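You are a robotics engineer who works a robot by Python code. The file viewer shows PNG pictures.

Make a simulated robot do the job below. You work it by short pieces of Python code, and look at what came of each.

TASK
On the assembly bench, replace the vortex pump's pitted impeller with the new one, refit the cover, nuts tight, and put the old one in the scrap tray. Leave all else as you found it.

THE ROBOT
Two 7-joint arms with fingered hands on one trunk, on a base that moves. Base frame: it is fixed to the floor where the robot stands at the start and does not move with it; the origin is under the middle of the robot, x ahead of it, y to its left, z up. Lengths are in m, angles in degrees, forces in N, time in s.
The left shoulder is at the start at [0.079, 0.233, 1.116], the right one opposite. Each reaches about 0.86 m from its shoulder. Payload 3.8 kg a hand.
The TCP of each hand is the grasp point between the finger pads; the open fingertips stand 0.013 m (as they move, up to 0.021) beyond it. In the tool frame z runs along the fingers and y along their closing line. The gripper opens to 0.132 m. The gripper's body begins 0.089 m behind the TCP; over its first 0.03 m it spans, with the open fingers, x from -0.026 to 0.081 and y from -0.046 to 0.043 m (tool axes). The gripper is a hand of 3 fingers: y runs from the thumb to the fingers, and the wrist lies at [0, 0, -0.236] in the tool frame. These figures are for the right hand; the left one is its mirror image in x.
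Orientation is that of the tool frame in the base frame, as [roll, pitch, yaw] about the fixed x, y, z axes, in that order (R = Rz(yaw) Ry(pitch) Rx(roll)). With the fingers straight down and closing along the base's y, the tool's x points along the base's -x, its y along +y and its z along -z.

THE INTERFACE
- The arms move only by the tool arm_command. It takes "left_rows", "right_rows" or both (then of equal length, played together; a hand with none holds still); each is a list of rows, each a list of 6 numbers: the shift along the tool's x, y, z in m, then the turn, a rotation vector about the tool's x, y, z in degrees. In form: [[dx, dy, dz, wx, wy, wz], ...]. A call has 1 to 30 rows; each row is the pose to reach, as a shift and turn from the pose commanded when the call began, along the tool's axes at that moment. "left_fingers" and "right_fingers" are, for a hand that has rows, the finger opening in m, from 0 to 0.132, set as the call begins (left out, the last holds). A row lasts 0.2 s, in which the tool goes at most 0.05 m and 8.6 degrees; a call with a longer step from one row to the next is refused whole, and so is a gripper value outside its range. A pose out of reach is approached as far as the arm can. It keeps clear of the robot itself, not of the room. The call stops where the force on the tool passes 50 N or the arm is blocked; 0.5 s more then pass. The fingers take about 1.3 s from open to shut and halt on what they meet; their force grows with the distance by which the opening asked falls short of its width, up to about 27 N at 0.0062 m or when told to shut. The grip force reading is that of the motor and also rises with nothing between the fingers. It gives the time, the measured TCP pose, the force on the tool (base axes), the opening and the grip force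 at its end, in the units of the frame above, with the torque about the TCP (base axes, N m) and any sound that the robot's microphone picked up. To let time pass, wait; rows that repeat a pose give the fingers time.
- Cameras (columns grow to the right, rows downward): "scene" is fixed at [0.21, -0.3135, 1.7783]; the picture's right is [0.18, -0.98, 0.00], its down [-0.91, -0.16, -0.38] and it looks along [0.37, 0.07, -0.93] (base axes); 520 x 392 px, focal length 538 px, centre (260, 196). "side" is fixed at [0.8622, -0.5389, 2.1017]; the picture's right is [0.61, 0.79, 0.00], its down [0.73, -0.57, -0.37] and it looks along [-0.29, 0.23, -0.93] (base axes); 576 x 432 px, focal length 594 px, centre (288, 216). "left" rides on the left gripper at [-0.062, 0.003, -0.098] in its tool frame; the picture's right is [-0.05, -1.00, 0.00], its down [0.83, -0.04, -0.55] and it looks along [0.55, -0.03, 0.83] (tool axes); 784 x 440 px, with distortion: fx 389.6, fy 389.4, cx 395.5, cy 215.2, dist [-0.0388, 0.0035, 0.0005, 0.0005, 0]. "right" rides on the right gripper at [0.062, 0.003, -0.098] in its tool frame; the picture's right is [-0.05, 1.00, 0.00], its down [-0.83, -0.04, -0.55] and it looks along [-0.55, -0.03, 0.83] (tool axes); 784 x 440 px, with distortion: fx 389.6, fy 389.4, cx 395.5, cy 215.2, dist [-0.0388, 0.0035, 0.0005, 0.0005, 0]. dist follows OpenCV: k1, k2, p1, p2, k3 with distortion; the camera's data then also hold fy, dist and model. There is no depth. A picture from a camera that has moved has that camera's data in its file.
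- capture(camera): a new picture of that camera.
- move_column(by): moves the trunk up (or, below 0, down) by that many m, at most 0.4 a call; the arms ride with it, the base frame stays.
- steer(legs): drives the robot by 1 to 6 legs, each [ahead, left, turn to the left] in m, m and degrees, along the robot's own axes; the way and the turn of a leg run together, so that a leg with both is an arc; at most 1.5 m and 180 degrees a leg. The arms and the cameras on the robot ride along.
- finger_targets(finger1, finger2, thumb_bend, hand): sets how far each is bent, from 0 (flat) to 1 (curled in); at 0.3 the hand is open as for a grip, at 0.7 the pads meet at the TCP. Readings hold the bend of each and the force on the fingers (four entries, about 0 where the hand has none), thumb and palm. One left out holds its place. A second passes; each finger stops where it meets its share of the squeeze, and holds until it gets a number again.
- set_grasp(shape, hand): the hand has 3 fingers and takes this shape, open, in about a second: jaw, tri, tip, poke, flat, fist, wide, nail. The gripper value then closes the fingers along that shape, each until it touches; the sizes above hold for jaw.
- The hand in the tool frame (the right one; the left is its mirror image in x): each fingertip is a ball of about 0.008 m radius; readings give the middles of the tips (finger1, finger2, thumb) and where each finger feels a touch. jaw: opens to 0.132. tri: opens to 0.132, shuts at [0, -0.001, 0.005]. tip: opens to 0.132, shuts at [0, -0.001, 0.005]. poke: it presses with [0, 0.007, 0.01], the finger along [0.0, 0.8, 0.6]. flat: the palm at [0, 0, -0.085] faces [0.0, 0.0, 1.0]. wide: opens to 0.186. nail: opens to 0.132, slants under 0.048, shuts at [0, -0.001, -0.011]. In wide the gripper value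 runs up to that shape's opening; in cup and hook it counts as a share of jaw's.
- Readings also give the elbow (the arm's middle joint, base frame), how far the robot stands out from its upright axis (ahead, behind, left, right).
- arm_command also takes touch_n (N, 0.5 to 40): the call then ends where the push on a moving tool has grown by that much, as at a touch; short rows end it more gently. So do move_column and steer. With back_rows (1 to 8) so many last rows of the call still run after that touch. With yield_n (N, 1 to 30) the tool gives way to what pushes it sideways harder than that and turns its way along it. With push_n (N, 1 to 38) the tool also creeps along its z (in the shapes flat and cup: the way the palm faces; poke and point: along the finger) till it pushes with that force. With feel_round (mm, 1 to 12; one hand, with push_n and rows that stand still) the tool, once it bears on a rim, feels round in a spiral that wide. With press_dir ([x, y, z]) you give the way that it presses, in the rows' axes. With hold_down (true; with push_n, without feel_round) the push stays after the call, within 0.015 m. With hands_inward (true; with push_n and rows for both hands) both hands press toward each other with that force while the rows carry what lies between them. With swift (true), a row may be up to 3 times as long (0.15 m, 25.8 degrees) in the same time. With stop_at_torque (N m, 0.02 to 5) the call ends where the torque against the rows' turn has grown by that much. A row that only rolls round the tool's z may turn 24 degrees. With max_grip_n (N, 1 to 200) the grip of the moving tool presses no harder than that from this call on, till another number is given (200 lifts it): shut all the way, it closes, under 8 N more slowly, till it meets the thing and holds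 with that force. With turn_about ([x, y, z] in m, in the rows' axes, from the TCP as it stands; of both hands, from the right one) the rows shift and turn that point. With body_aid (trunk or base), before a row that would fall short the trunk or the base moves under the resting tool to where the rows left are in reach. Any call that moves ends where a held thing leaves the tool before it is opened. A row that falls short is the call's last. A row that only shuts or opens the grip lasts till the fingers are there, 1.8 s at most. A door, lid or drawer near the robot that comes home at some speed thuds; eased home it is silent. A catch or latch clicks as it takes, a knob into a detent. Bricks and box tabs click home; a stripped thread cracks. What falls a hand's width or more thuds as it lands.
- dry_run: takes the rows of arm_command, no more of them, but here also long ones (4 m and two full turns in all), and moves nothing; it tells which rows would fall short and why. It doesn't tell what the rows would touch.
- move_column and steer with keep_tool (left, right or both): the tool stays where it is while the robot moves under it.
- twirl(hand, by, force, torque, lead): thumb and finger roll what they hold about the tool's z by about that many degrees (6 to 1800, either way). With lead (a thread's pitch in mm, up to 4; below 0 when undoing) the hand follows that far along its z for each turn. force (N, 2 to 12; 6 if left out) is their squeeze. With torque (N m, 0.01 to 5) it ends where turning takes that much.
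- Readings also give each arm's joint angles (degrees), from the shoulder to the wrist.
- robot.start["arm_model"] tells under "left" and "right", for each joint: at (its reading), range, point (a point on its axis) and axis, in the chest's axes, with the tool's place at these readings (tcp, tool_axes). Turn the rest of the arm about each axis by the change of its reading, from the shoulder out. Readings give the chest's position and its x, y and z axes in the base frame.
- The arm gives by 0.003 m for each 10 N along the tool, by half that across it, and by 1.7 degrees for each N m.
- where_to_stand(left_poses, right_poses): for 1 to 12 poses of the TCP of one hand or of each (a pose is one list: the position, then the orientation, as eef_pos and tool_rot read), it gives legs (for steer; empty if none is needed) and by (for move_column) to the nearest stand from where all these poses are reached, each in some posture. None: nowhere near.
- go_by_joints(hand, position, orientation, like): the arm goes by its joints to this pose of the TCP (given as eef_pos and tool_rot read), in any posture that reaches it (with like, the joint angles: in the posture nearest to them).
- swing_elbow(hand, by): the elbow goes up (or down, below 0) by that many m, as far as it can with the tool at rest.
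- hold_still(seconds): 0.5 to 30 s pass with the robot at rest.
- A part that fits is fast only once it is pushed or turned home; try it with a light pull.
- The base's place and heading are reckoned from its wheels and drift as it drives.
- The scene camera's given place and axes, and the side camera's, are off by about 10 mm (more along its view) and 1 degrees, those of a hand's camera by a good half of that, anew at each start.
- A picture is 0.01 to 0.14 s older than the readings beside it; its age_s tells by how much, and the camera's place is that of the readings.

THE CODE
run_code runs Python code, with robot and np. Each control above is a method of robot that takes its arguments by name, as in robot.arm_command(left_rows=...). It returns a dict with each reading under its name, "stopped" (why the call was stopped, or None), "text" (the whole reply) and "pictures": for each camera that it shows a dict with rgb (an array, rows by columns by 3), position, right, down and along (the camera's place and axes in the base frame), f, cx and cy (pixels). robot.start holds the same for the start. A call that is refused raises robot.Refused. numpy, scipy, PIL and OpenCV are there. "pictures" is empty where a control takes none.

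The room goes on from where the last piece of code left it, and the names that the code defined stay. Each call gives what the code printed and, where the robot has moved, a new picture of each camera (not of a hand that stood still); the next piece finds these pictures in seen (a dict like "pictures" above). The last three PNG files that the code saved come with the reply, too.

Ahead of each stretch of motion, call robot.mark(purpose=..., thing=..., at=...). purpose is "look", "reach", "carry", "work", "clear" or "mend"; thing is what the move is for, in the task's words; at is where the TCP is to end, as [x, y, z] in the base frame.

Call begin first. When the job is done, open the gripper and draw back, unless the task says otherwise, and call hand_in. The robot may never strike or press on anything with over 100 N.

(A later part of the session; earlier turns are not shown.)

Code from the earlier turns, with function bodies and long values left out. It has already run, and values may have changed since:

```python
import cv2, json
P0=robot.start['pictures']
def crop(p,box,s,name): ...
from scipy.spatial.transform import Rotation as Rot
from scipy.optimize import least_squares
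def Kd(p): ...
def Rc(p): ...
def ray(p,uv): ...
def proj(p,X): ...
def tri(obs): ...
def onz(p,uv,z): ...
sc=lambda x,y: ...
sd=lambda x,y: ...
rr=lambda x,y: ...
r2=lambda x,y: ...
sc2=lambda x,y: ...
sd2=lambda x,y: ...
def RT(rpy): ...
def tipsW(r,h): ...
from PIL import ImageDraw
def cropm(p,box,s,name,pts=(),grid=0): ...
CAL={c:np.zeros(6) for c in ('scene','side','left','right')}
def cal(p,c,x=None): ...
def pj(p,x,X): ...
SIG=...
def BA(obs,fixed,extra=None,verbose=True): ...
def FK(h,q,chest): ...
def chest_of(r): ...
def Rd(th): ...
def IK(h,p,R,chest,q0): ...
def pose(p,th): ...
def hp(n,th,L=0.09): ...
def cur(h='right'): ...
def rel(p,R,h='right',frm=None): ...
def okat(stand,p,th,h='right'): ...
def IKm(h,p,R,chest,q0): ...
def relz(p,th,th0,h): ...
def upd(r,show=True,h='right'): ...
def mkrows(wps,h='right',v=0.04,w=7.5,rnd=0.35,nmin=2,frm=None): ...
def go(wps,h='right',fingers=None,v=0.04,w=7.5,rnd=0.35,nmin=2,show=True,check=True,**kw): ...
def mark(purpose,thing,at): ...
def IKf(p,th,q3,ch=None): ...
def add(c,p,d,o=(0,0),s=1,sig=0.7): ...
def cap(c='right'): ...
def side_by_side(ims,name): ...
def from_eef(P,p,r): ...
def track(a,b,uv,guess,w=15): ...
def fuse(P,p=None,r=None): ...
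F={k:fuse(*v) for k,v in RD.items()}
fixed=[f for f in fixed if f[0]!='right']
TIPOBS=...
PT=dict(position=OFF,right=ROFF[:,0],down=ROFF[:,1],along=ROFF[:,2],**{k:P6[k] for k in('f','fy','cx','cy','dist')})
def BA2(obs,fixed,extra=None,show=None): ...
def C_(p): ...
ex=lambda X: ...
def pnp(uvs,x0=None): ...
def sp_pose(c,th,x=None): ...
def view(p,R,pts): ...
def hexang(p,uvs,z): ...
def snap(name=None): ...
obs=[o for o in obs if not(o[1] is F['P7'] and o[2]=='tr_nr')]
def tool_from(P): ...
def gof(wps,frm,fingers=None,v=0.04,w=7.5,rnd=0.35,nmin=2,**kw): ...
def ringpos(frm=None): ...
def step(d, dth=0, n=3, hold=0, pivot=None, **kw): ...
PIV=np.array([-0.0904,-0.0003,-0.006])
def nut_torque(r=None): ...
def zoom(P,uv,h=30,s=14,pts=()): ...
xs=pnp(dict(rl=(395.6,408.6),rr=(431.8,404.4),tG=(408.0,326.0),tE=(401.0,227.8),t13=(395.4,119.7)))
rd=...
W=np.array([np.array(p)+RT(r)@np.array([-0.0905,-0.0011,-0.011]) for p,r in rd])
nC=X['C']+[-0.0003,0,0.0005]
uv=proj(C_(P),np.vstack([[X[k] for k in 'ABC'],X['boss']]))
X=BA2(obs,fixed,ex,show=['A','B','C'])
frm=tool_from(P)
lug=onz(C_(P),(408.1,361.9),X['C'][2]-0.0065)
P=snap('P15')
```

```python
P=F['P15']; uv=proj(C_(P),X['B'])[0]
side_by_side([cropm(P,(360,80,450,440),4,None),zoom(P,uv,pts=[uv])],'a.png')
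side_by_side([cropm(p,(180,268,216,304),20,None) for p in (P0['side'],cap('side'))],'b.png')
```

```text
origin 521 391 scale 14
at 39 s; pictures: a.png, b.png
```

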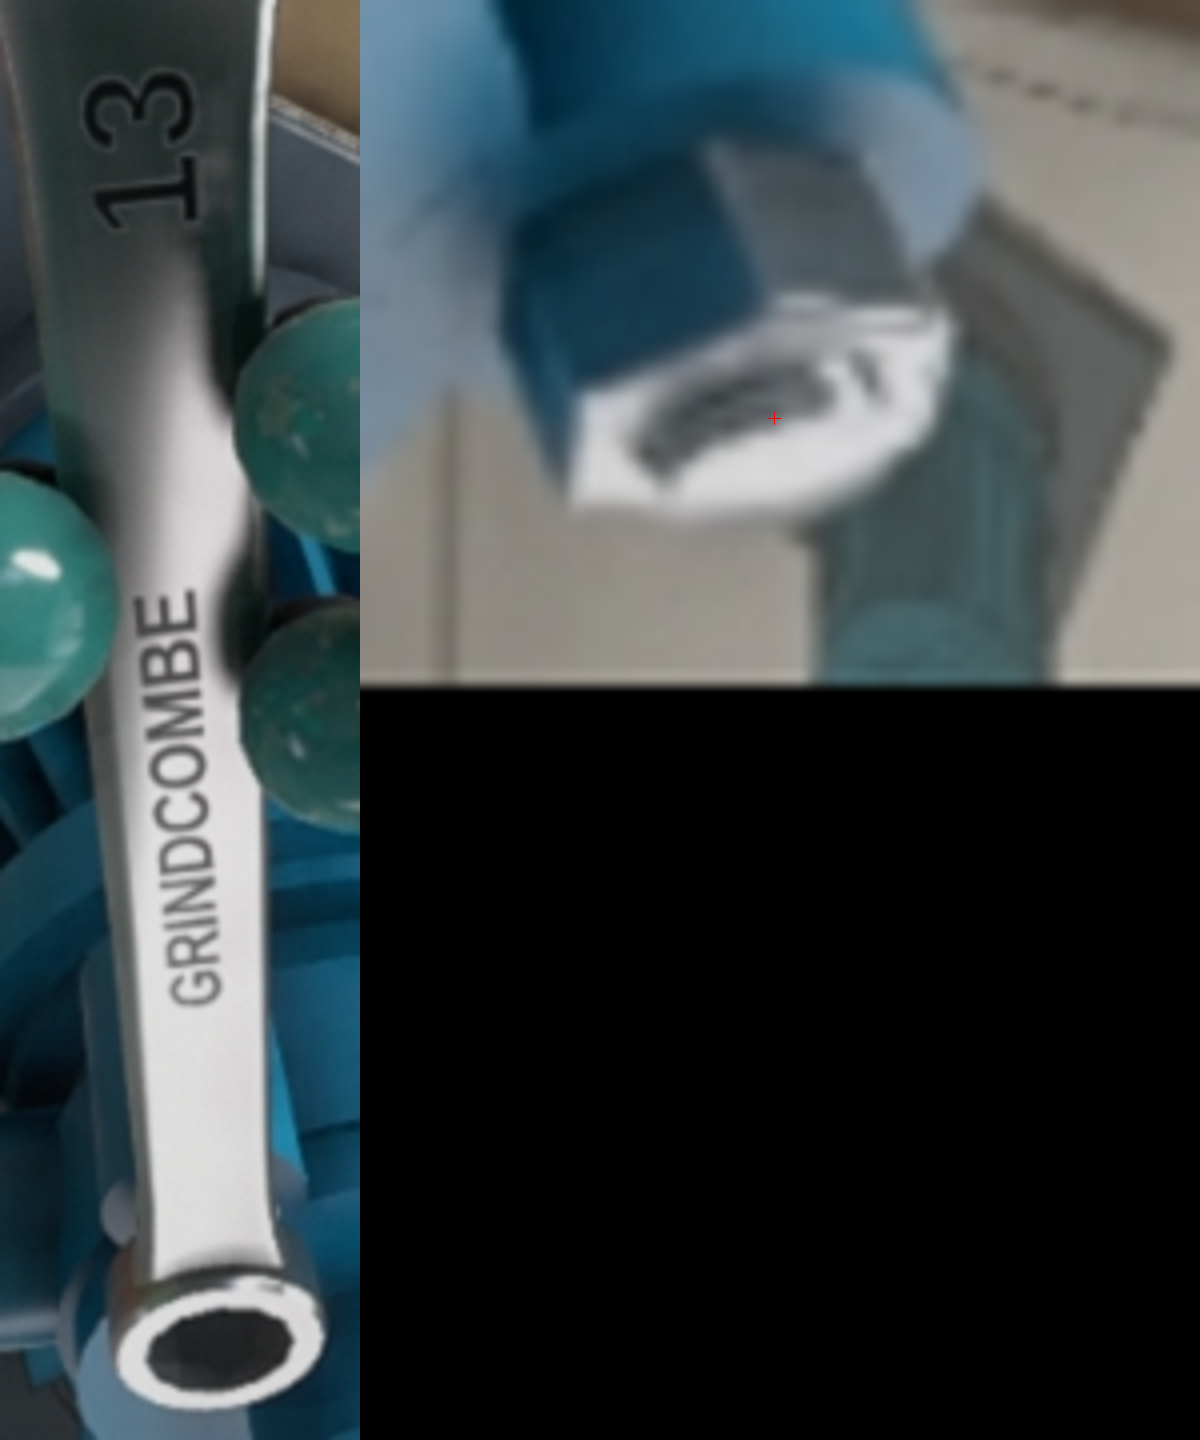

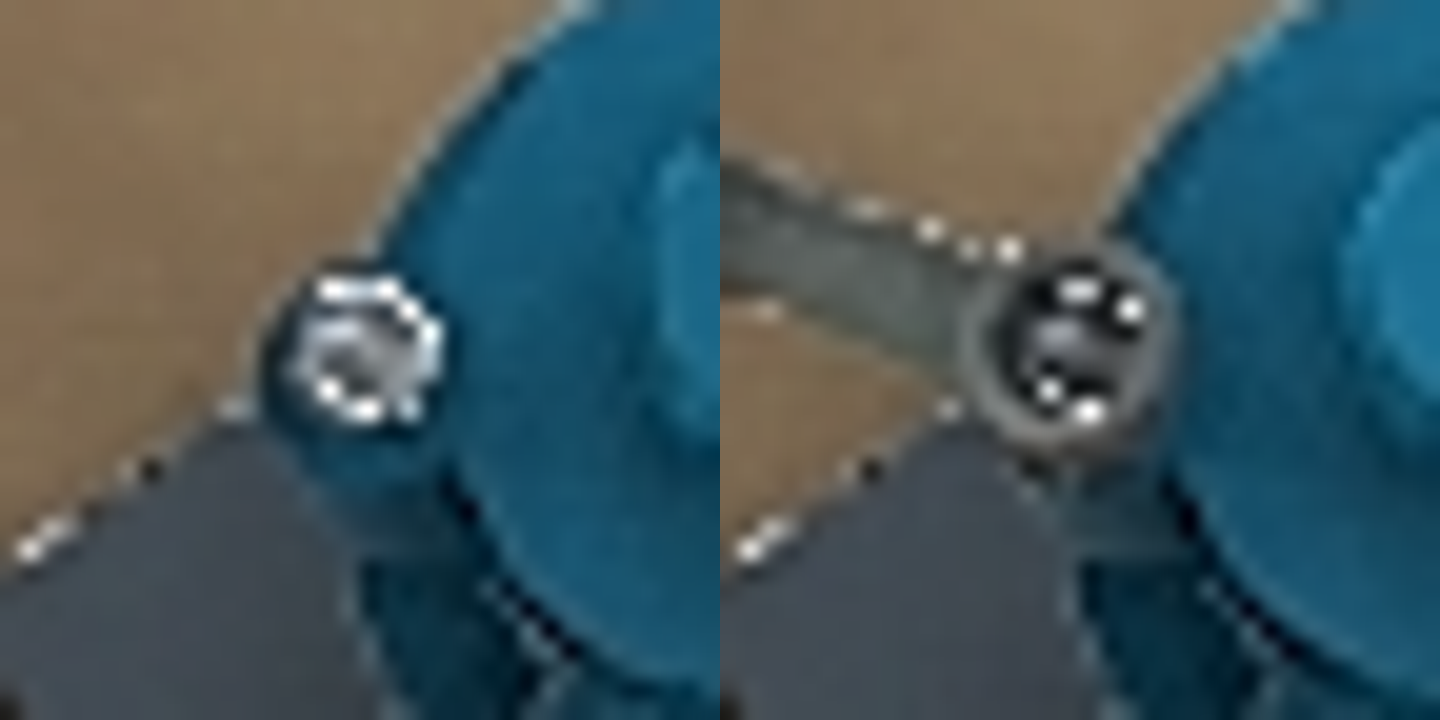

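```python
P=F['P15']
add('right',P,dict(B=(521+(760-360)/14,391+408/14)),sig=0.5)
X=BA2(obs,fixed,ex,show=['A','B','C']); frm=tool_from(P)
xs_free=xs.copy()
xs=pnp(dict(rl=(370+212/8,345+595/8),rr=(370+508/8,345+562/8),tG=(409.0,331.5),tE=(401.3,228.4),t13=(395.4,117.2)))
c,th,ax=ringpos(frm); print('ring top',c,th,ax,'bottom',c+ax*0.009)
print('lug',onz(C_(P),(411.1,380),X['C'][2]-0.0065),'nut',X['C'])
sdp=cal(P0['side'],'side'); print('side: ring',onz(sdp,(180+(1072-720)/20,268+338/20),c[2]),'nut',onz(sdp,(180+368/20,268+350/20),X['C'][2]))
```

```text
scene [ 0.7876 -9.1408 -2.0092] [-0.2095 -1.4826  1.1193]
side [-1.7166  3.3483 -6.2391] [-0.256   0.1122  0.2247]
right [-4.5463  0.1009  0.3461] [-0.0797  0.3309  0.0035]
A [ 0.5971 -0.4597  1.0076] [0.3, 0.2, 0.5, 0.2, 0.1, 0.3]
B [ 0.5312 -0.4209  1.0074] [0.3, 0.1, 0.4, 0.4, 0.1, 0.0, 0.2, 0.1]
C [ 0.5303 -0.4974  1.0076] [0.6, 0.3, 0.5, 0.8, 0.1, 0.1]
tips [[0.5, -1.7], [-0.5, 0.2], [-0.3, 1.4]]
pnp [-90.02    -0.2452 -13.7947] [ 4.9649 -1.1537 -0.7087] [ 0.1 -0.  -0.1  0.  -0.1  0.1  0.1 -0.1 -0.  -0. ]
ring top [ 0.5304 -0.4985  1.0172] 210.6 [ 0.0395  0.033  -0.9987] bottom [ 0.5308 -0.4982  1.0082]
lug [ 0.5302 -0.498   1.0011] nut [ 0.5303 -0.4974  1.0076]
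side: ring [ 0.5312 -0.498   1.0172] nut [ 0.5302 -0.497   1.0076]
at 39 s; pictures: none, as the robot has not moved
```

```python
def seq(lst,pivot=PIV,**kw):
    # rows given as (shift in base axes, turn about the vertical through the pivot)
    p,R=cur(); rows=[]; pv=np.array(pivot,float)
    for d,a in lst:
        Rn=RT([0,0,a])@R; rows.append(rel(p+R@pv+np.array(d)-Rn@pv,Rn))
    return upd(robot.arm_command(right_rows=rows,**kw))
d=np.array([-0.0009,0.0008,0.0005])
r=seq([(d*0.6,0),(d,1.5),(d,-1.5),(d,0),(d,0)])
P=snap('P16')
cropm(P,(370,345,460,440),8,'a.png')
```

```text
t 40.5 stop None | eef_pos=[0.4506, -0.54, 1.0014] tool_rot=[174.4, 1.9, -149.7] wrist_force=[-1.8, -0.5, 0.8] ft_torque=[0.03, -0.01, -0.03] grip_width=0.0055 grasp_force=20.4
    right joints allow a turn about the tool's z of: [100.0, -230.0]
at 41 s; pictures: scene, side, a.png
```

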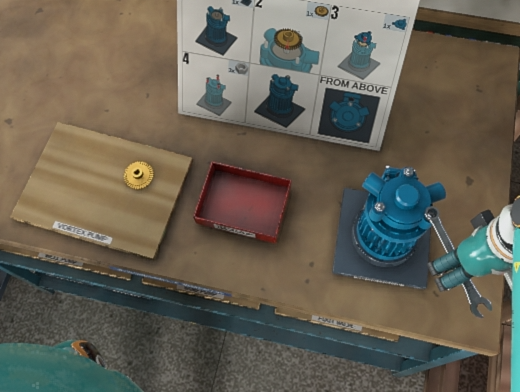

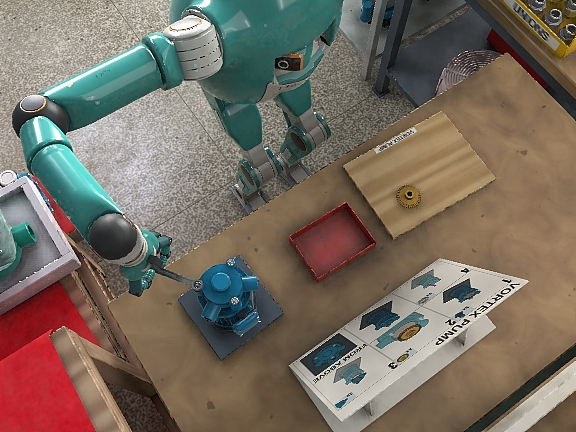

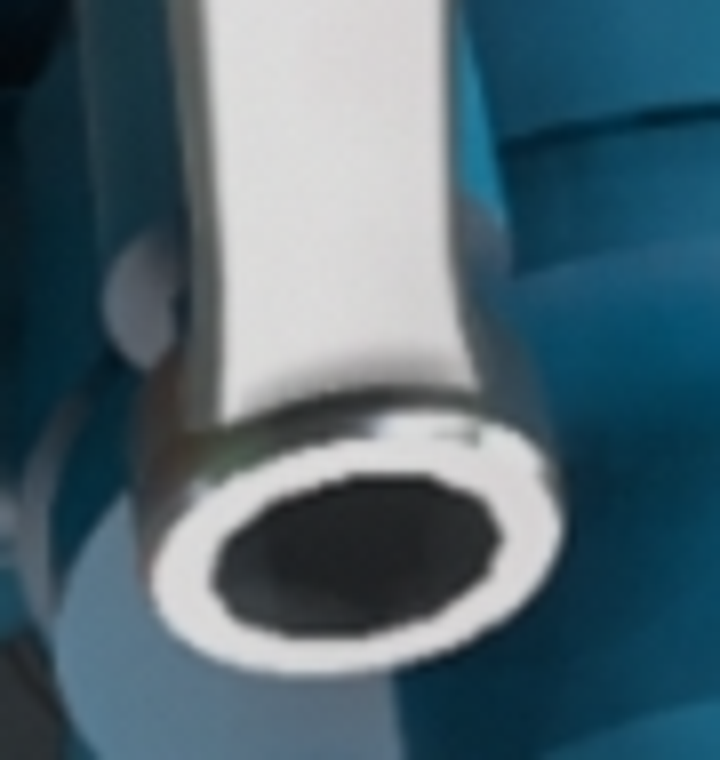

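```python
def hipass(P):
    g=cv2.cvtColor(P['rgb'],cv2.COLOR_RGB2GRAY).astype(np.float32); g=np.log(g+10); return cv2.GaussianBlur(g,(0,0),0.7)-cv2.GaussianBlur(g,(0,0),3)
def match(A,B,uv,hw=(10,10),guess=None,sr=8):
    a,b=hipass(A),hipass(B); guess=uv if guess is None else guess; k=8
    ta=cv2.getRectSubPix(a,(2*hw[0]+1,2*hw[1]+1),(uv[0]-.5,uv[1]-.5)); tb=cv2.getRectSubPix(b,(2*(hw[0]+sr)+1,2*(hw[1]+sr)+1),(guess[0]-.5,guess[1]-.5))
    up=lambda z:cv2.resize(z,None,fx=k,fy=k,interpolation=cv2.INTER_CUBIC)
    m=cv2.matchTemplate(up(tb),up(ta),cv2.TM_CCOEFF_NORMED); _,v,_,l=cv2.minMaxLoc(m)
    return np.array(guess)+np.array(l)/k-sr,round(v,2)
REF=(F['P13'],dict(tG=(408.0,326.0),tE=(401.0,227.8),t13=(395.4,119.7)))
def text_uv(P):
    o={}
    for k,hw,dv in (('tG',(8,9),-6),('tE',(9,10),6),('t13',(15,22),0)):
        uv=np.array(REF[1][k])+[0,dv]; q,v=match(REF[0],P,uv,hw); o[k]=q-[0,dv]
        if v<0.7: print('weak',k,v)
    return o
P=F['P16']; uvB,v=match(F['P15'],P,(549.6,420.1),(16,12)); print(uvB,v)
add('right',P,dict(B=uvB),sig=0.5); X=BA2(obs,fixed,ex,show=['B','C']); frm=tool_from(P)
xs=pnp(dict(rl=(370+210/8,345+578/8),rr=(370+503/8,345+535/8),**text_uv(P)))
c,th,ax=ringpos(frm); print('ring top',c,th,ax,'bottom',c+ax*0.009)
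print('lug',onz(C_(P),(370+308/8,345+275/8),X['C'][2]-0.0065),'nut',X['C'])
```

```text
[546.225 418.975] 0.98
scene [ 0.8452 -9.04   -1.8418] [-0.2068 -1.4872  1.1267]
side [-2.0032  3.1645 -5.9347] [-0.2601  0.124   0.237 ]
right [-4.5413  0.1137  0.3811] [-0.0736  0.3298  0.005 ]
B [ 0.531  -0.4209  1.0075] [0.3, 0.1, 0.4, 0.4, 0.1, 0.0, 0.2, 0.1, 0.1]
C [ 0.5301 -0.4974  1.0077] [0.6, 0.3, 0.5, 0.8, 0.1, 0.1]
tips [[0.5, -1.8], [-0.5, 0.2], [-0.3, 1.4]]
pnp [-90.4149  -0.3605 -12.4178] [ 7.1334 -0.7393 -0.511 ] [ 0.3 -0.1 -0.4  0.   0.   0.7  0.  -0.5 -0.   0.1]
ring top [ 0.5298 -0.4975  1.0169] 210.7 [ 0.0525 -0.0003 -0.9986] bottom [ 0.5303 -0.4975  1.0079]
lug [ 0.5303 -0.4976  1.0012] nut [ 0.5301 -0.4974  1.0077]
at 41 s; pictures: none, as the robot has not moved
```

```python
xs=np.r_[-0.0904,-0.0004,-0.0124,np.radians([5.8,-0.4,-0.6])]
cc=np.array([0.5301,-0.4975,1.0165])
r=gof([sp_pose(cc,t) for t in (214,220,227,234,241)],frm,w=4,rnd=0.1)
print(ringpos(),nut_torque())
P=snap('P17')
cropm(P,(370,345,460,440),8,'a.png')
```

```text
t 42.8 stop None | eef_pos=[0.4822, -0.5751, 1.005] tool_rot=[174.3, -0.6, -119.4] wrist_force=[0.1, 0.3, 0.7] ft_torque=[0.12, -0.11, -0.01] grip_width=0.0054 grasp_force=20.0
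    right joints allow a turn about the tool's z of: [140.0, -200.0]
(array([ 0.5281, -0.497 ,  1.0164]), 241.2, array([ 0.    , -0.0034, -1.    ])) -0.02
at 43 s; pictures: scene, right, side, a.png
```

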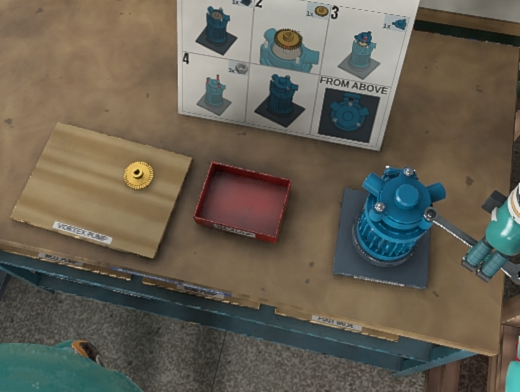

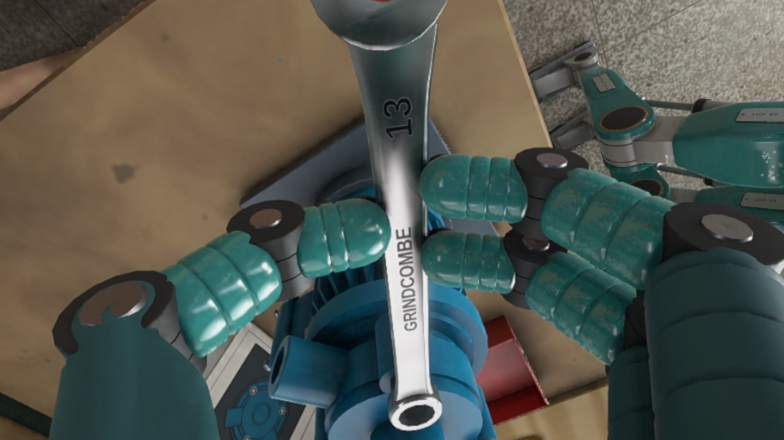

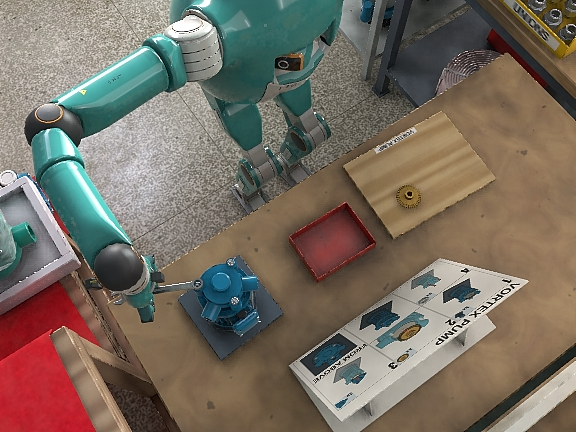

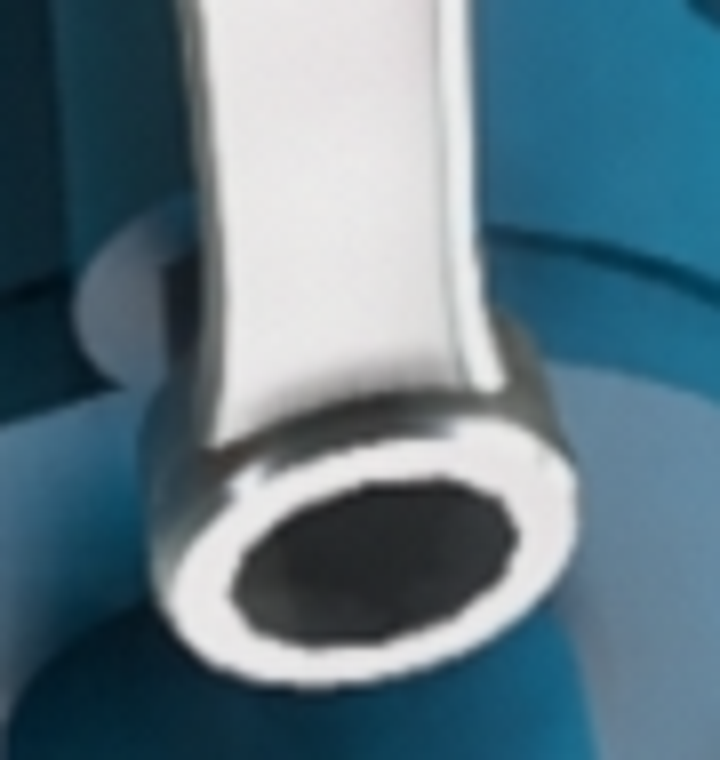

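```python
from scipy.ndimage import map_coordinates, gaussian_filter
def circ(c,r,a0=0,a1=360,n=60):
    a=np.radians(np.linspace(a0,a1,n)); return np.c_[c[0]+r*np.cos(a),c[1]+r*np.sin(a),np.full(n,c[2])]
def overlay(P,box,s,curves,name=None,raw=False):
    im=cropm(P,box,s,None); d=ImageDraw.Draw(im); pc=P if raw else C_(P)
    for W in curves:
        for u,v in proj(pc,W):
            x=(u-box[0])*s;y=(v-box[1])*s; d.ellipse([x-1.2,y-1.2,x+1.2,y+1.2],fill=(255,40,40))
    if name: im.save(name)
    return im
PC=np.mean([X[k] for k in 'ABC'],0); ZC=PC[2]-0.0065; print(PC,X['boss'])
def pump_curves():
    return [circ([*PC[:2],X['boss'][2]],0.0145),circ([*PC[:2],ZC],0.036,n=120),circ([*PC[:2],ZC-0.006],0.036,n=120)]+[circ([*X[k][:2],ZC],0.0103,n=40) for k in 'ABC']
overlay(F['P7'],(200,290,440,440),6,pump_curves(),'a.png')
overlay(F['P17'],(300,320,520,440),7,pump_curves(),'b.png')
P=F['P17']
xs=pnp(dict(rl=(370+230/8,345+590/8),rr=(370+520/8,345+532/8),**text_uv(P)))
```

```text
[ 0.5527 -0.4593  1.0076] [ 0.5532 -0.4599  1.0182]
pnp [-90.2949   0.5593 -12.74  ] [10.0502 -0.8026 -0.7125] [ 0.2 -0.1 -0.2 -0.   0.   0.6 -0.1 -0.4  0.   0.1]
at 43 s; pictures: a.png, b.png
```

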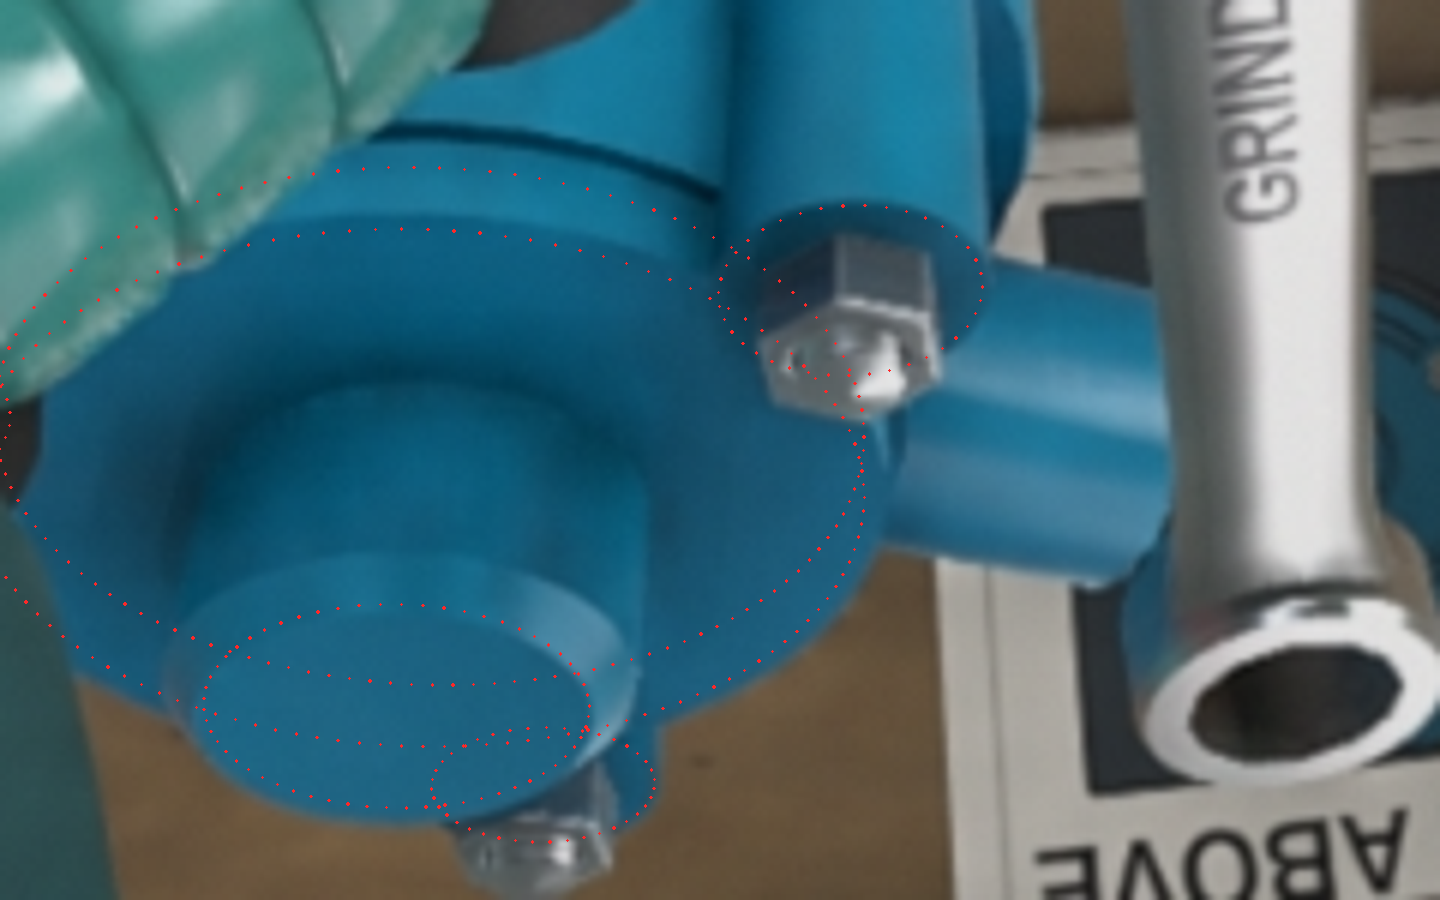

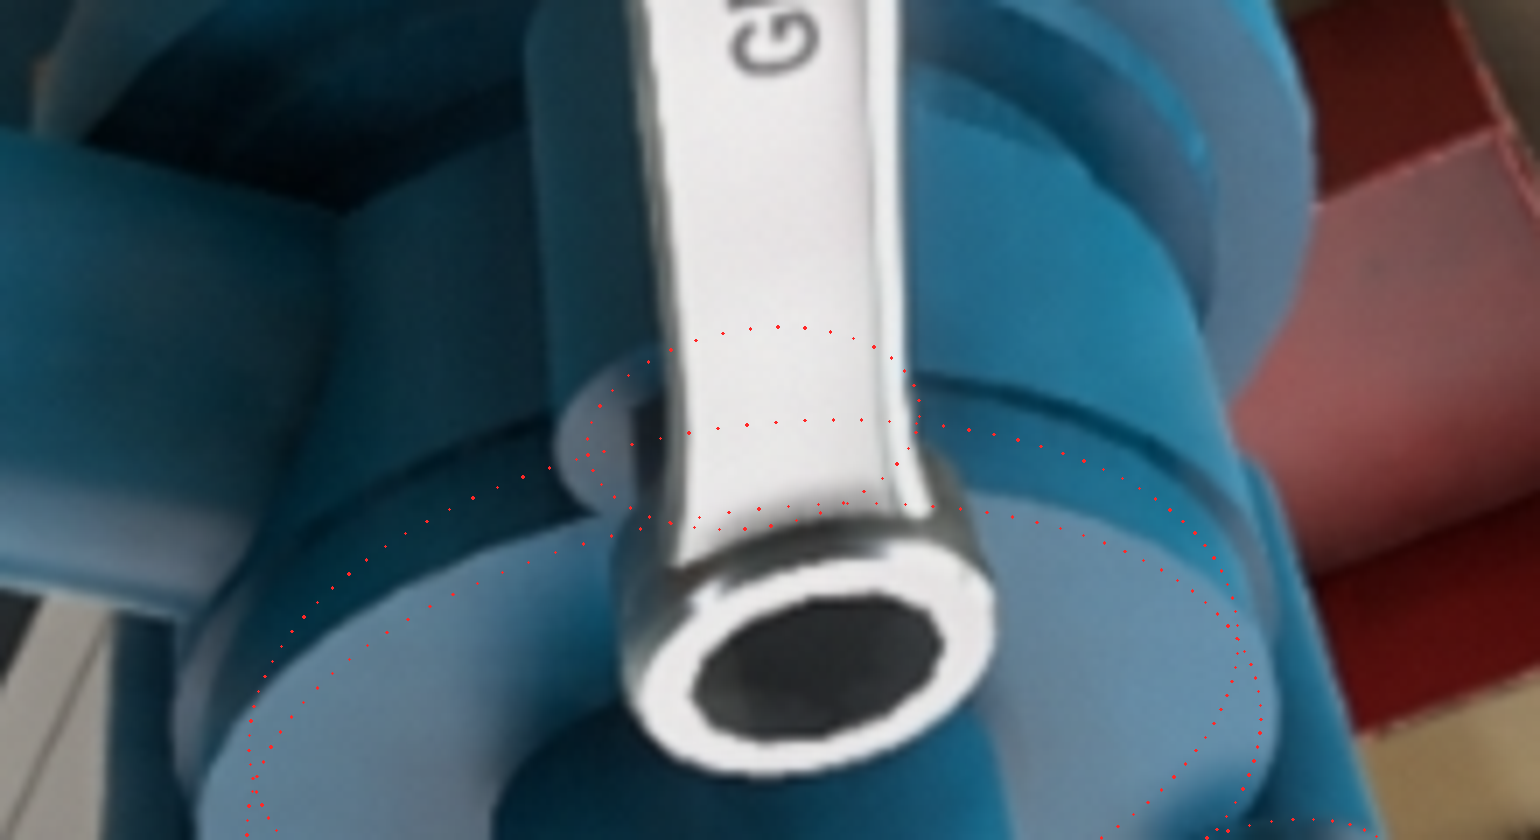

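```python
def mkmask(polys):
    m=np.zeros((440,784),np.uint8)
    for q in polys: cv2.fillPoly(m,[np.array(q,np.int32)],1)
    return m
THUMB=[(40,440),(50,290),(150,260),(225,200),(375,192),(395,240),(350,278),(290,308),(250,333),(214,368),(224,440)]
FING=[(418,150),(784,140),(784,440),(605,440),(605,370),(520,315),(420,295)]
SPAN=[(300,0),(455,0),(434,100),(434,370),(447,400),(443,436),(385,436),(382,380),(388,360),(366,150)]
MS=mkmask([THUMB,FING,SPAN])
def edges(P,W,pc=None,mask=None,sr=3,mode='edge',thr=3,vis=None):
    pc=pc or C_(P); uv=proj(pc,W); tg=np.gradient(uv,axis=0); nrm=np.c_[-tg[:,1],tg[:,0]]; nrm/=np.linalg.norm(nrm,axis=1)[:,None]+1e-9
    img=gaussian_filter(P['rgb'].astype(float),(0.7,0.7,0)); s=np.arange(-sr-1,sr+1.01,0.25); out=[]
    H_,W_=img.shape[:2]
    for i,(q,n) in enumerate(zip(uv,nrm)):
        if vis is not None and not vis[i]: continue
        if not(4<q[0]<W_-4 and 4<q[1]<H_-4): continue
        L=q+s[:,None]*n
        if mask is not None and mask[np.clip(L[:,1].astype(int),0,H_-1),np.clip(L[:,0].astype(int),0,W_-1)].any(): continue
        t=np.array([n[1],-n[0]]); v=0
        for o in(-1,0,1): v=v+np.array([map_coordinates(img[...,c],[L[:,1]+o*t[1]-.5,L[:,0]+o*t[0]-.5],order=1,mode='nearest') for c in range(3)]).T/3
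        if mode=='edge': g=np.linalg.norm(v[8:]-v[:-8],axis=1)/2; ss=s[4:-4]
        else: vv=v.sum(1); g=((vv[8:]+vv[:-8])/2-vv[4:-4])/2; ss=s[4:-4]
        j=int(np.argmax(g))
        if g[j]<thr or j==0 or j==len(g)-1: continue
        out.append(q+ss[j]*n)
    return np.array(out).reshape(-1,2)
def hidden(o,W,cyls):
    h=np.zeros(len(W),bool)
    for t in np.linspace(0.0015,0.06,60):
        d=o-W; Q=W+d/np.linalg.norm(d,axis=1)[:,None]*t
        for c,r,z0,z1 in cyls: h|=(np.linalg.norm(Q[:,:2]-c[:2],axis=1)<r)&(Q[:,2]>z0)&(Q[:,2]<z1)
    return h
M=dict(rc=0.0385,rg=0.0385,dg=0.008,rb=0.0148,hb=0.0178,rl=0.0106,dz=0.0065)
def model(Xd,M):
    pc=(Xd['A']+Xd['B']+Xd['C'])/3; zc=pc[2]-M['dz']
    d={'rim':(np.r_[pc[:2],zc],M['rc']),'groove':(np.r_[pc[:2],zc-M['dg']],M['rg']),'boss':(np.r_[pc[:2],zc+M['hb']],M['rb'])}
    for k in 'ABC': d['lug'+k]=(np.r_[Xd[k][:2],zc],M['rl'])
    return d
def pump_edges(P,mask,sr=3):
    md=model(X,M); o=C_(P)['position']; pc,zc=md['rim'][0],md['rim'][0][2]
    cy=[(pc,0.0185,zc,zc+M['hb']-0.001)]+[(X[k],0.0085,zc,zc+0.009) for k in 'ABC']; E={}
    for k,(c,r) in md.items():
        W=circ(c,r,0,360,120 if r>0.02 else 48)
        if k=='boss': vis=np.ones(len(W),bool)
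        else: vis=~hidden(o,W,cy+([(X[j],0.0115,zc-0.03,zc) for j in 'ABC']+[(pc,r-0.0005,zc-0.03,zc)] if k=='groove' else []))
        if k in('rim','groove'): vis&=np.all([np.linalg.norm(W[:,:2]-X[j][:2],axis=1)>0.013 for j in 'ABC'],0)
        if k=='groove': vis&=((W-c)[:,:2]@(o-c)[:2])/r/np.linalg.norm((o-c)[:2])>0.5
        if k.startswith('lug'): vis&=np.linalg.norm(W[:,:2]-pc[:2],axis=1)>M['rc']+0.003
        e=edges(P,W,mask=mask,sr=sr,mode='dark' if k=='groove' else 'edge',vis=vis)
        if len(e): E[k]=e
    K,d=Kd(P); P['E']={k:np.c_[cv2.undistortPoints(e.reshape(-1,1,2),K,d).reshape(-1,2),np.ones(len(e))] for k,e in E.items()}; P['Euv']=E
def circ_res(P,x,n,c,r):
    R=P.setdefault('_R',Rc(P)); o=P['position']+R@x[:3]; v=n@(R@Rot.from_rotvec(x[3:]).as_matrix()).T
    t=(c[2]-o[2])/v[:,2]; Q=o+v*t[:,None]; d=Q[:,:2]-c[:2]; L=np.linalg.norm(d,axis=1)
    u=d/L[:,None]; k=np.sqrt(1+((u*v[:,:2]).sum(1)/v[:,2])**2)
    return (L-r)/k/t*P['f']
MK=list(M); EP=[]
def BA3(show=('A','B','C'),fitM=True):
    global X
    names=sorted({o[2] for o in obs}); cams=['scene','side','right']
    hp_=[]
    for q in [o[1] for o in obs if o[0]=='right']+EP:
        if not any(q is a for a in hp_): hp_.append(q)
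    hi={id(p):i for i,p in enumerate(hp_)}; nh=len(hp_); ni={n:i for i,n in enumerate(names)}; groups={}
    X0=[X[n] if n in X else tri([(cal(o[1],o[0]),o[3]) for o in obs if o[2]==n])[0] for n in names]
    for o in obs: groups.setdefault(id(o[1]),[]).append(o)
    G=[(g[0][0],g[0][1],np.array([ni[o[2]] for o in g]),np.array([o[3] for o in g]),np.array([o[4] for o in g])[:,None]) for g in groups.values()]
    hs=np.array([.0005]*3+[np.radians(.1)]*3); M0=np.array([M[k] for k in MK]); TW=np.array([t[0] for t in TIPOBS]);TU=np.array([t[1] for t in TIPOBS]); nm=len(MK)
    def res(z):
        C={c:z[6*i:6*i+6] for i,c in enumerate(cams)}; H=z[18:18+6*nh].reshape(-1,6); Xa=z[18+6*nh:-nm].reshape(-1,3); Xd=dict(zip(names,Xa))
        r=[C[c]/SIG[c] for c in cams]+[(H/hs).ravel(),(z[-nm:]-M0)/0.002,[(z[-1]-0.0065)/0.0002]]
        r+=[((pj(p,C[c]+(H[hi[id(p)]] if c=='right' else 0),Xa[ix])-uv)/s).ravel() for c,p,ix,uv,s in G]
        r+=[(pj(p,C[c],W)[0]-uv)/s for c,p,W,uv,s in fixed]+[((pj(PT,C['right'],TW)-TU)/2.0).ravel(),ex(Xd)]
        md=model(Xd,dict(zip(MK,z[-nm:])))
        for P in EP: r+=[circ_res(P,C['right']+H[hi[id(P)]],n,*md[k])/1.2 for k,n in P['E'].items()]
        return np.concatenate(r)
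    s=least_squares(res,np.r_[np.concatenate([CAL[c] for c in cams]),np.ravel([p.get('h',np.zeros(6)) for p in hp_]),np.ravel(X0),M0],x_scale=0.01,loss='soft_l1',f_scale=1,max_nfev=15)
    for i,c in enumerate(cams): CAL[c]=s.x[6*i:6*i+6]
    for p,h in zip(hp_,s.x[18:18+6*nh].reshape(-1,6)): p['h']=h
    X=dict(zip(names,s.x[18+6*nh:-nm].reshape(-1,3))); M.update(zip(MK,s.x[-nm:]))
    print('right',CAL['right'][:3]*1000,np.degrees(CAL['right'][3:]),{k:round(float(v*1000),2) for k,v in M.items()})
    print({n:X[n] for n in show})
F['P17']['h']=np.array([0.0012,0,0,0,0,0])
EP=[F[k] for k in('P7','P8','P10','P12','P13','P14','P15','P16','P17')]
for it,sr in enumerate((5,2.5)):
    for P in EP: pump_edges(P,MS,sr)
    BA3()
md=model(X,M)
for P in EP: print(np.round(P['h'][:3]*1000,1),np.round(np.degrees(P['h'][3:]),2),{k:(len(n),round(float(np.median(np.abs(circ_res(P,CAL['right']+P['h'],n,*md[k])))),2)) for k,n in P['E'].items()})
def pump_curves(): return [circ(c,r,n=100 if r>.02 else 40) for c,r in model(X,M).values()]
overlay(F['P17'],(300,320,520,440),7,pump_curves(),'b.png')
frm=tool_from(F['P17']); c,th,ax=ringpos(frm); print('ring top',c,th,ax,'bottom',c+ax*0.009)
```

```text
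right [-4.7118  0.0437  0.9535] [-0.1438  0.4254  0.0762] {'rc': 38.27, 'rg': 39.21, 'dg': 7.04, 'rb': 15.25, 'hb': 18.14, 'rl': 10.96, 'dz': 6.36}
{'A': array([ 0.5974, -0.4598,  1.0075]), 'B': array([ 0.5315, -0.4209,  1.0073]), 'C': array([ 0.5308, -0.4974,  1.0073])}
right [-4.7082  0.0892  0.9811] [-0.1232  0.4321  0.069 ] {'rc': 38.21, 'rg': 39.18, 'dg': 7.05, 'rb': 15.14, 'hb': 18.09, 'rl': 10.93, 'dz': 6.36}
{'A': array([ 0.5974, -0.4598,  1.0074]), 'B': array([ 0.5315, -0.4208,  1.0072]), 'C': array([ 0.5307, -0.4974,  1.0072])}
[-0.1 -0.3 -0.1] [-0.05 -0.01  0.03] {'rim': (35, 0.31), 'groove': (7, 0.15), 'boss': (43, 0.13), 'lugA': (10, 0.21), 'lugB': (22, 0.09)}
[-0.1 -0.  -0.4] [-0.02  0.05  0.01] {'rim': (40, 0.17), 'groove': (29, 0.21), 'boss': (17, 0.21), 'lugC': (10, 0.23)}
[0.  0.1 0.1] [-0.01  0.01  0.02] {'rim': (28, 0.06), 'groove': (29, 0.22), 'lugC': (6, 0.27)}
[0.2 0.  0.3] [ 0.03  0.04 -0.01] {'rim': (39, 0.21), 'groove': (21, 0.23), 'boss': (19, 0.14), 'lugC': (2, 0.32)}
[-0.1  0.5 -0.2] [ 0.01  0.   -0.04] {'rim': (37, 0.23), 'groove': (8, 0.12), 'boss': (27, 0.09), 'lugA': (11, 0.26), 'lugB': (17, 0.21), 'lugC': (25, 0.27)}
[-0.1  0.1 -0.1] [-0.01 -0.01  0.  ] {'rim': (47, 0.27), 'groove': (21, 0.19), 'boss': (17, 0.17), 'lugB': (14, 0.17)}
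[ 0.2  0.1 -0.1] [-0.01  0.04 -0.01] {'rim': (43, 0.17), 'groove': (21, 0.2), 'lugB': (15, 0.27)}
[-0.4 -0.3  0.2] [ 0.04 -0.04  0.04] {'rim': (48, 0.29), 'groove': (21, 0.17), 'lugB': (16, 0.34)}
[0.3 0.1 0.1] [-0.    0.03 -0.02] {'rim': (46, 0.13), 'groove': (17, 0.18)}
ring top [ 0.5279 -0.4971  1.017 ] 241.3 [ 0.0684 -0.033  -0.9971] bottom [ 0.5285 -0.4974  1.008 ]
at 43 s; pictures: b.png
```

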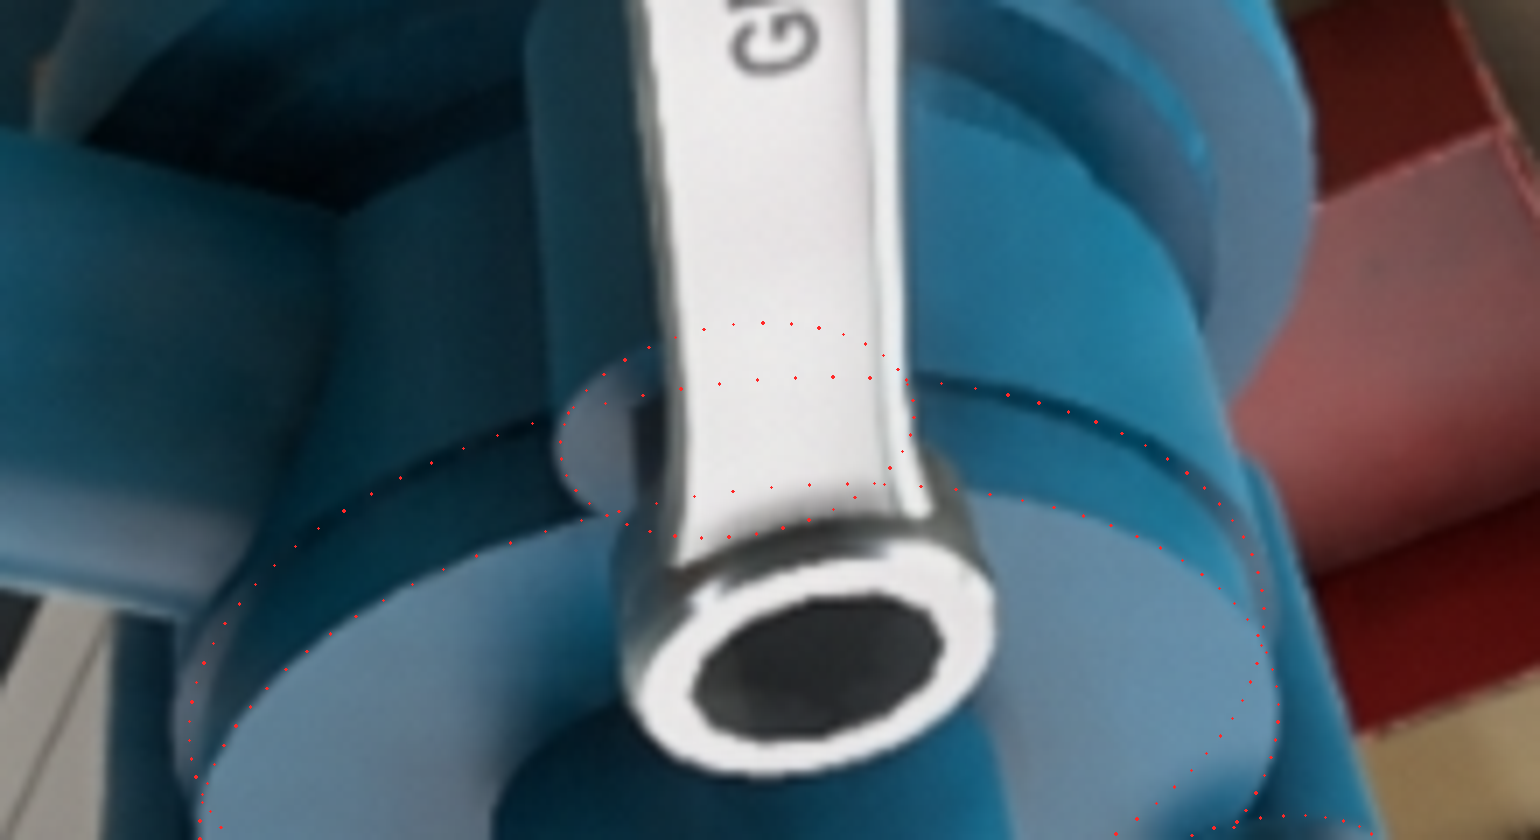

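```python
def ring_off(P,rl,rr,nut,o=(370,345),s=8):
    global xs
    xs=pnp(dict(rl=(o[0]+rl[0]/s,o[1]+rl[1]/s),rr=(o[0]+rr[0]/s,o[1]+rr[1]/s),**text_uv(P)))
    frm=tool_from(P); c,th,ax=ringpos(frm); b=c+ax*0.008; d=Rd(th).T@(b-X[nut])
    print('   ring top z',round(c[2],4),'heading',th,'tilt',np.round(np.degrees(Rd(th).T@ax)[:2],1),'offset along handle / sideways (mm)',np.round(d[:2]*1000,2)); return frm
ring_off(F['P10'],(210,540),(497,508),'B'); ring_off(F['P12'],(195,545),(485,510),'B')
ring_off(F['P14'],(204,508),(494,473),'C')
ring_off(F['P15'],(212,595),(508,562),'C'); ring_off(F['P16'],(210,578),(503,535),'C')
frm=ring_off(F['P17'],(230,590),(520,532),'C')
```

```text
pnp [-90.8776  -0.4542 -10.3296] [ 4.8735  0.3247 -0.7213] [-0.7  0.1  0.6 -0.1  0.3  0.1 -0.1 -0.3  0.   0.2]
   ring top z 1.0122 heading 180.4 tilt [-0.9  3. ] offset along handle / sideways (mm) [0.35 0.05]
pnp [-90.9321  -1.1217 -10.4563] [ 5.6407  0.2072 -0.2569] [ 0.1 -0.1  0.  -0.  -0.2  0.4 -0.  -0.3  0.1  0.1]
   ring top z 1.0119 heading 216.7 tilt [-1.2  2.1] offset along handle / sideways (mm) [ 0.08 -0.1 ]
pnp [-90.7962  -0.5966  -8.6083] [ 5.3975  1.4774 -0.6584] [ 0.5 -0.1 -0.5  0.1  0.   0.1 -0.   0.1 -0.  -0.1]
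   ring top z 1.0215 heading 210.6 tilt [0. 0.] offset along handle / sideways (mm) [ 1.02 -0.51]
pnp [-90.7265  -0.2561 -13.2215] [ 4.8707 -1.455  -0.6997] [ 0.2 -0.1 -0.3 -0.   0.2  0.7 -0.1 -0.5 -0.   0.1]
   ring top z 1.0166 heading 210.6 tilt [-3.2  0.6] offset along handle / sideways (mm) [-0.29 -0.55]
pnp [-90.7993  -0.3636 -12.0534] [ 7.0158 -0.7956 -0.5104] [ 0.3 -0.1 -0.4  0.   0.   0.7  0.  -0.5 -0.   0.1]
   ring top z 1.0163 heading 210.7 tilt [-2.6 -1.4] offset along handle / sideways (mm) [0.34 0.1 ]
pnp [-90.6789   0.5555 -12.3774] [ 9.9326 -0.8591 -0.7103] [ 0.2 -0.1 -0.2 -0.   0.   0.6 -0.1 -0.4  0.   0.1]
   ring top z 1.0166 heading 241.3 tilt [-0.3 -4.2] offset along handle / sideways (mm) [0.75 2.08]
at 43 s; pictures: none, as the robot has not moved
```

```python
d=Rd(241.3)@np.array([-0.0005,-0.0024,0])
r=seq([(d*0.35,0),(d*0.7,-0.3),(d,-0.5),(d,-0.5),(d,-0.5)])
P=snap('P18')
cropm(P,(370,345,460,440),8,'a.png')
```

```text
t 43.9 stop None | eef_pos=[0.4846, -0.5754, 1.0048] tool_rot=[174.0, -0.7, -119.9] wrist_force=[-0.9, 0.5, 0.0] ft_torque=[0.07, -0.02, 0.03] grip_width=0.0052 grasp_force=20.1
    right joints allow a turn about the tool's z of: [140.0, -200.0]
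at 44 s; pictures: scene, side, a.png
```

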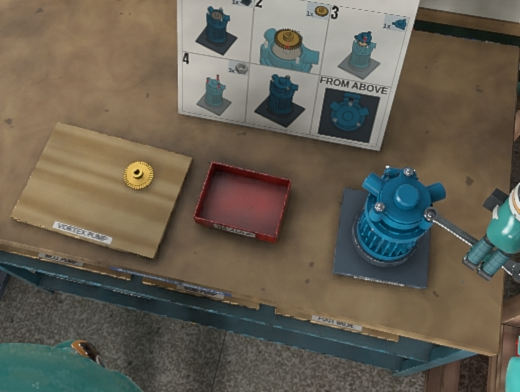

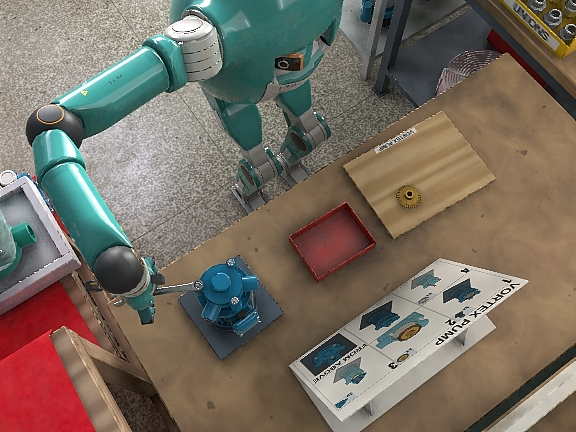

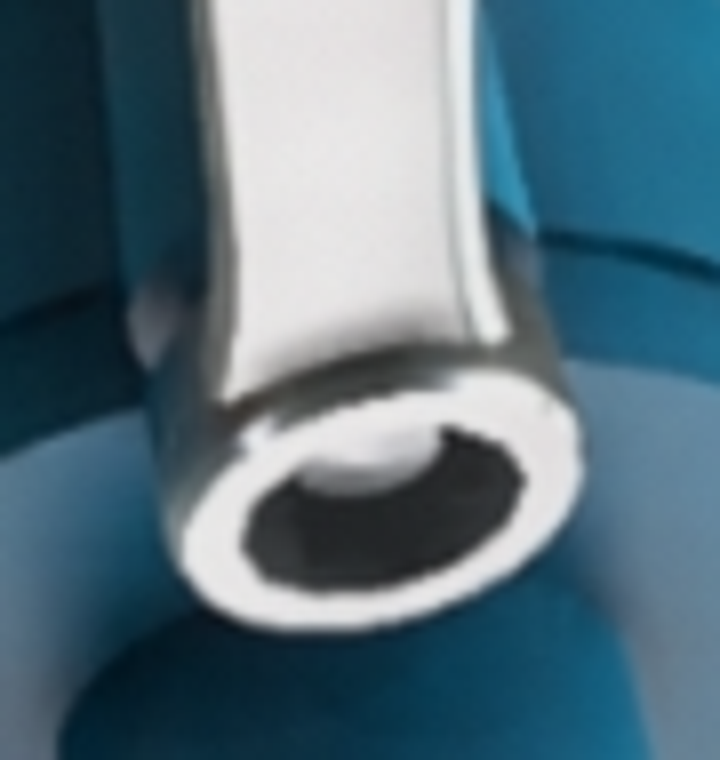

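```python
PIV=np.array([-0.0907,0.0003,-0.005])
mark('work','near-right nut, loosen with the spanner',sp_pose(X['C']+[0,0,0.004],268)[0])
for i in range(5):
    r=robot.arm_command(right_rows=[rel(cur()[0]+cur()[1]@PIV+[0,0,-0.001 if i<2 else 0]-RT([0,0,1.2])@cur()[1]@PIV,RT([0,0,1.2])@cur()[1])]); upd(r,False)
    print(r['time'],'heading',ringpos()[1],'torque',nut_torque(),r['right_wrist_force'],r['right_ft_torque'],r['right_finger forces'])
P=snap('P19')
cropm(P,(370,345,460,440),8,'a.png')
```

```text
44.6 heading 242.0 torque -0.03 [-0.2, 0.7, 0.5] [0.06, -0.02, 0.02] [9.3, 8.2, 0.1, 0.1, 24.1, 0.0]
45.2 heading 242.9 torque 0.01 [-1.0, -1.0, 0.5] [0.11, -0.02, 0.05] [9.5, 10.1, 0.0, 0.0, 26.6, 0.0]
45.7 heading 244.0 torque -0.06 [-2.1, -0.9, -0.2] [0.1, -0.05, 0.07] [9.7, 10.1, 0.0, 0.0, 26.5, 0.0]
46.3 heading 245.0 torque 0.09 [-2.0, -3.5, 0.1] [0.11, -0.04, 0.11] [9.8, 10.2, 0.0, 0.0, 26.0, 0.1]
46.9 heading 246.9 torque -0.05 [-1.1, -1.4, 0.2] [0.09, -0.08, -0.01] [9.9, 9.7, 0.0, 0.1, 26.7, 0.1]
at 47 s; pictures: scene, right, side, a.png
```

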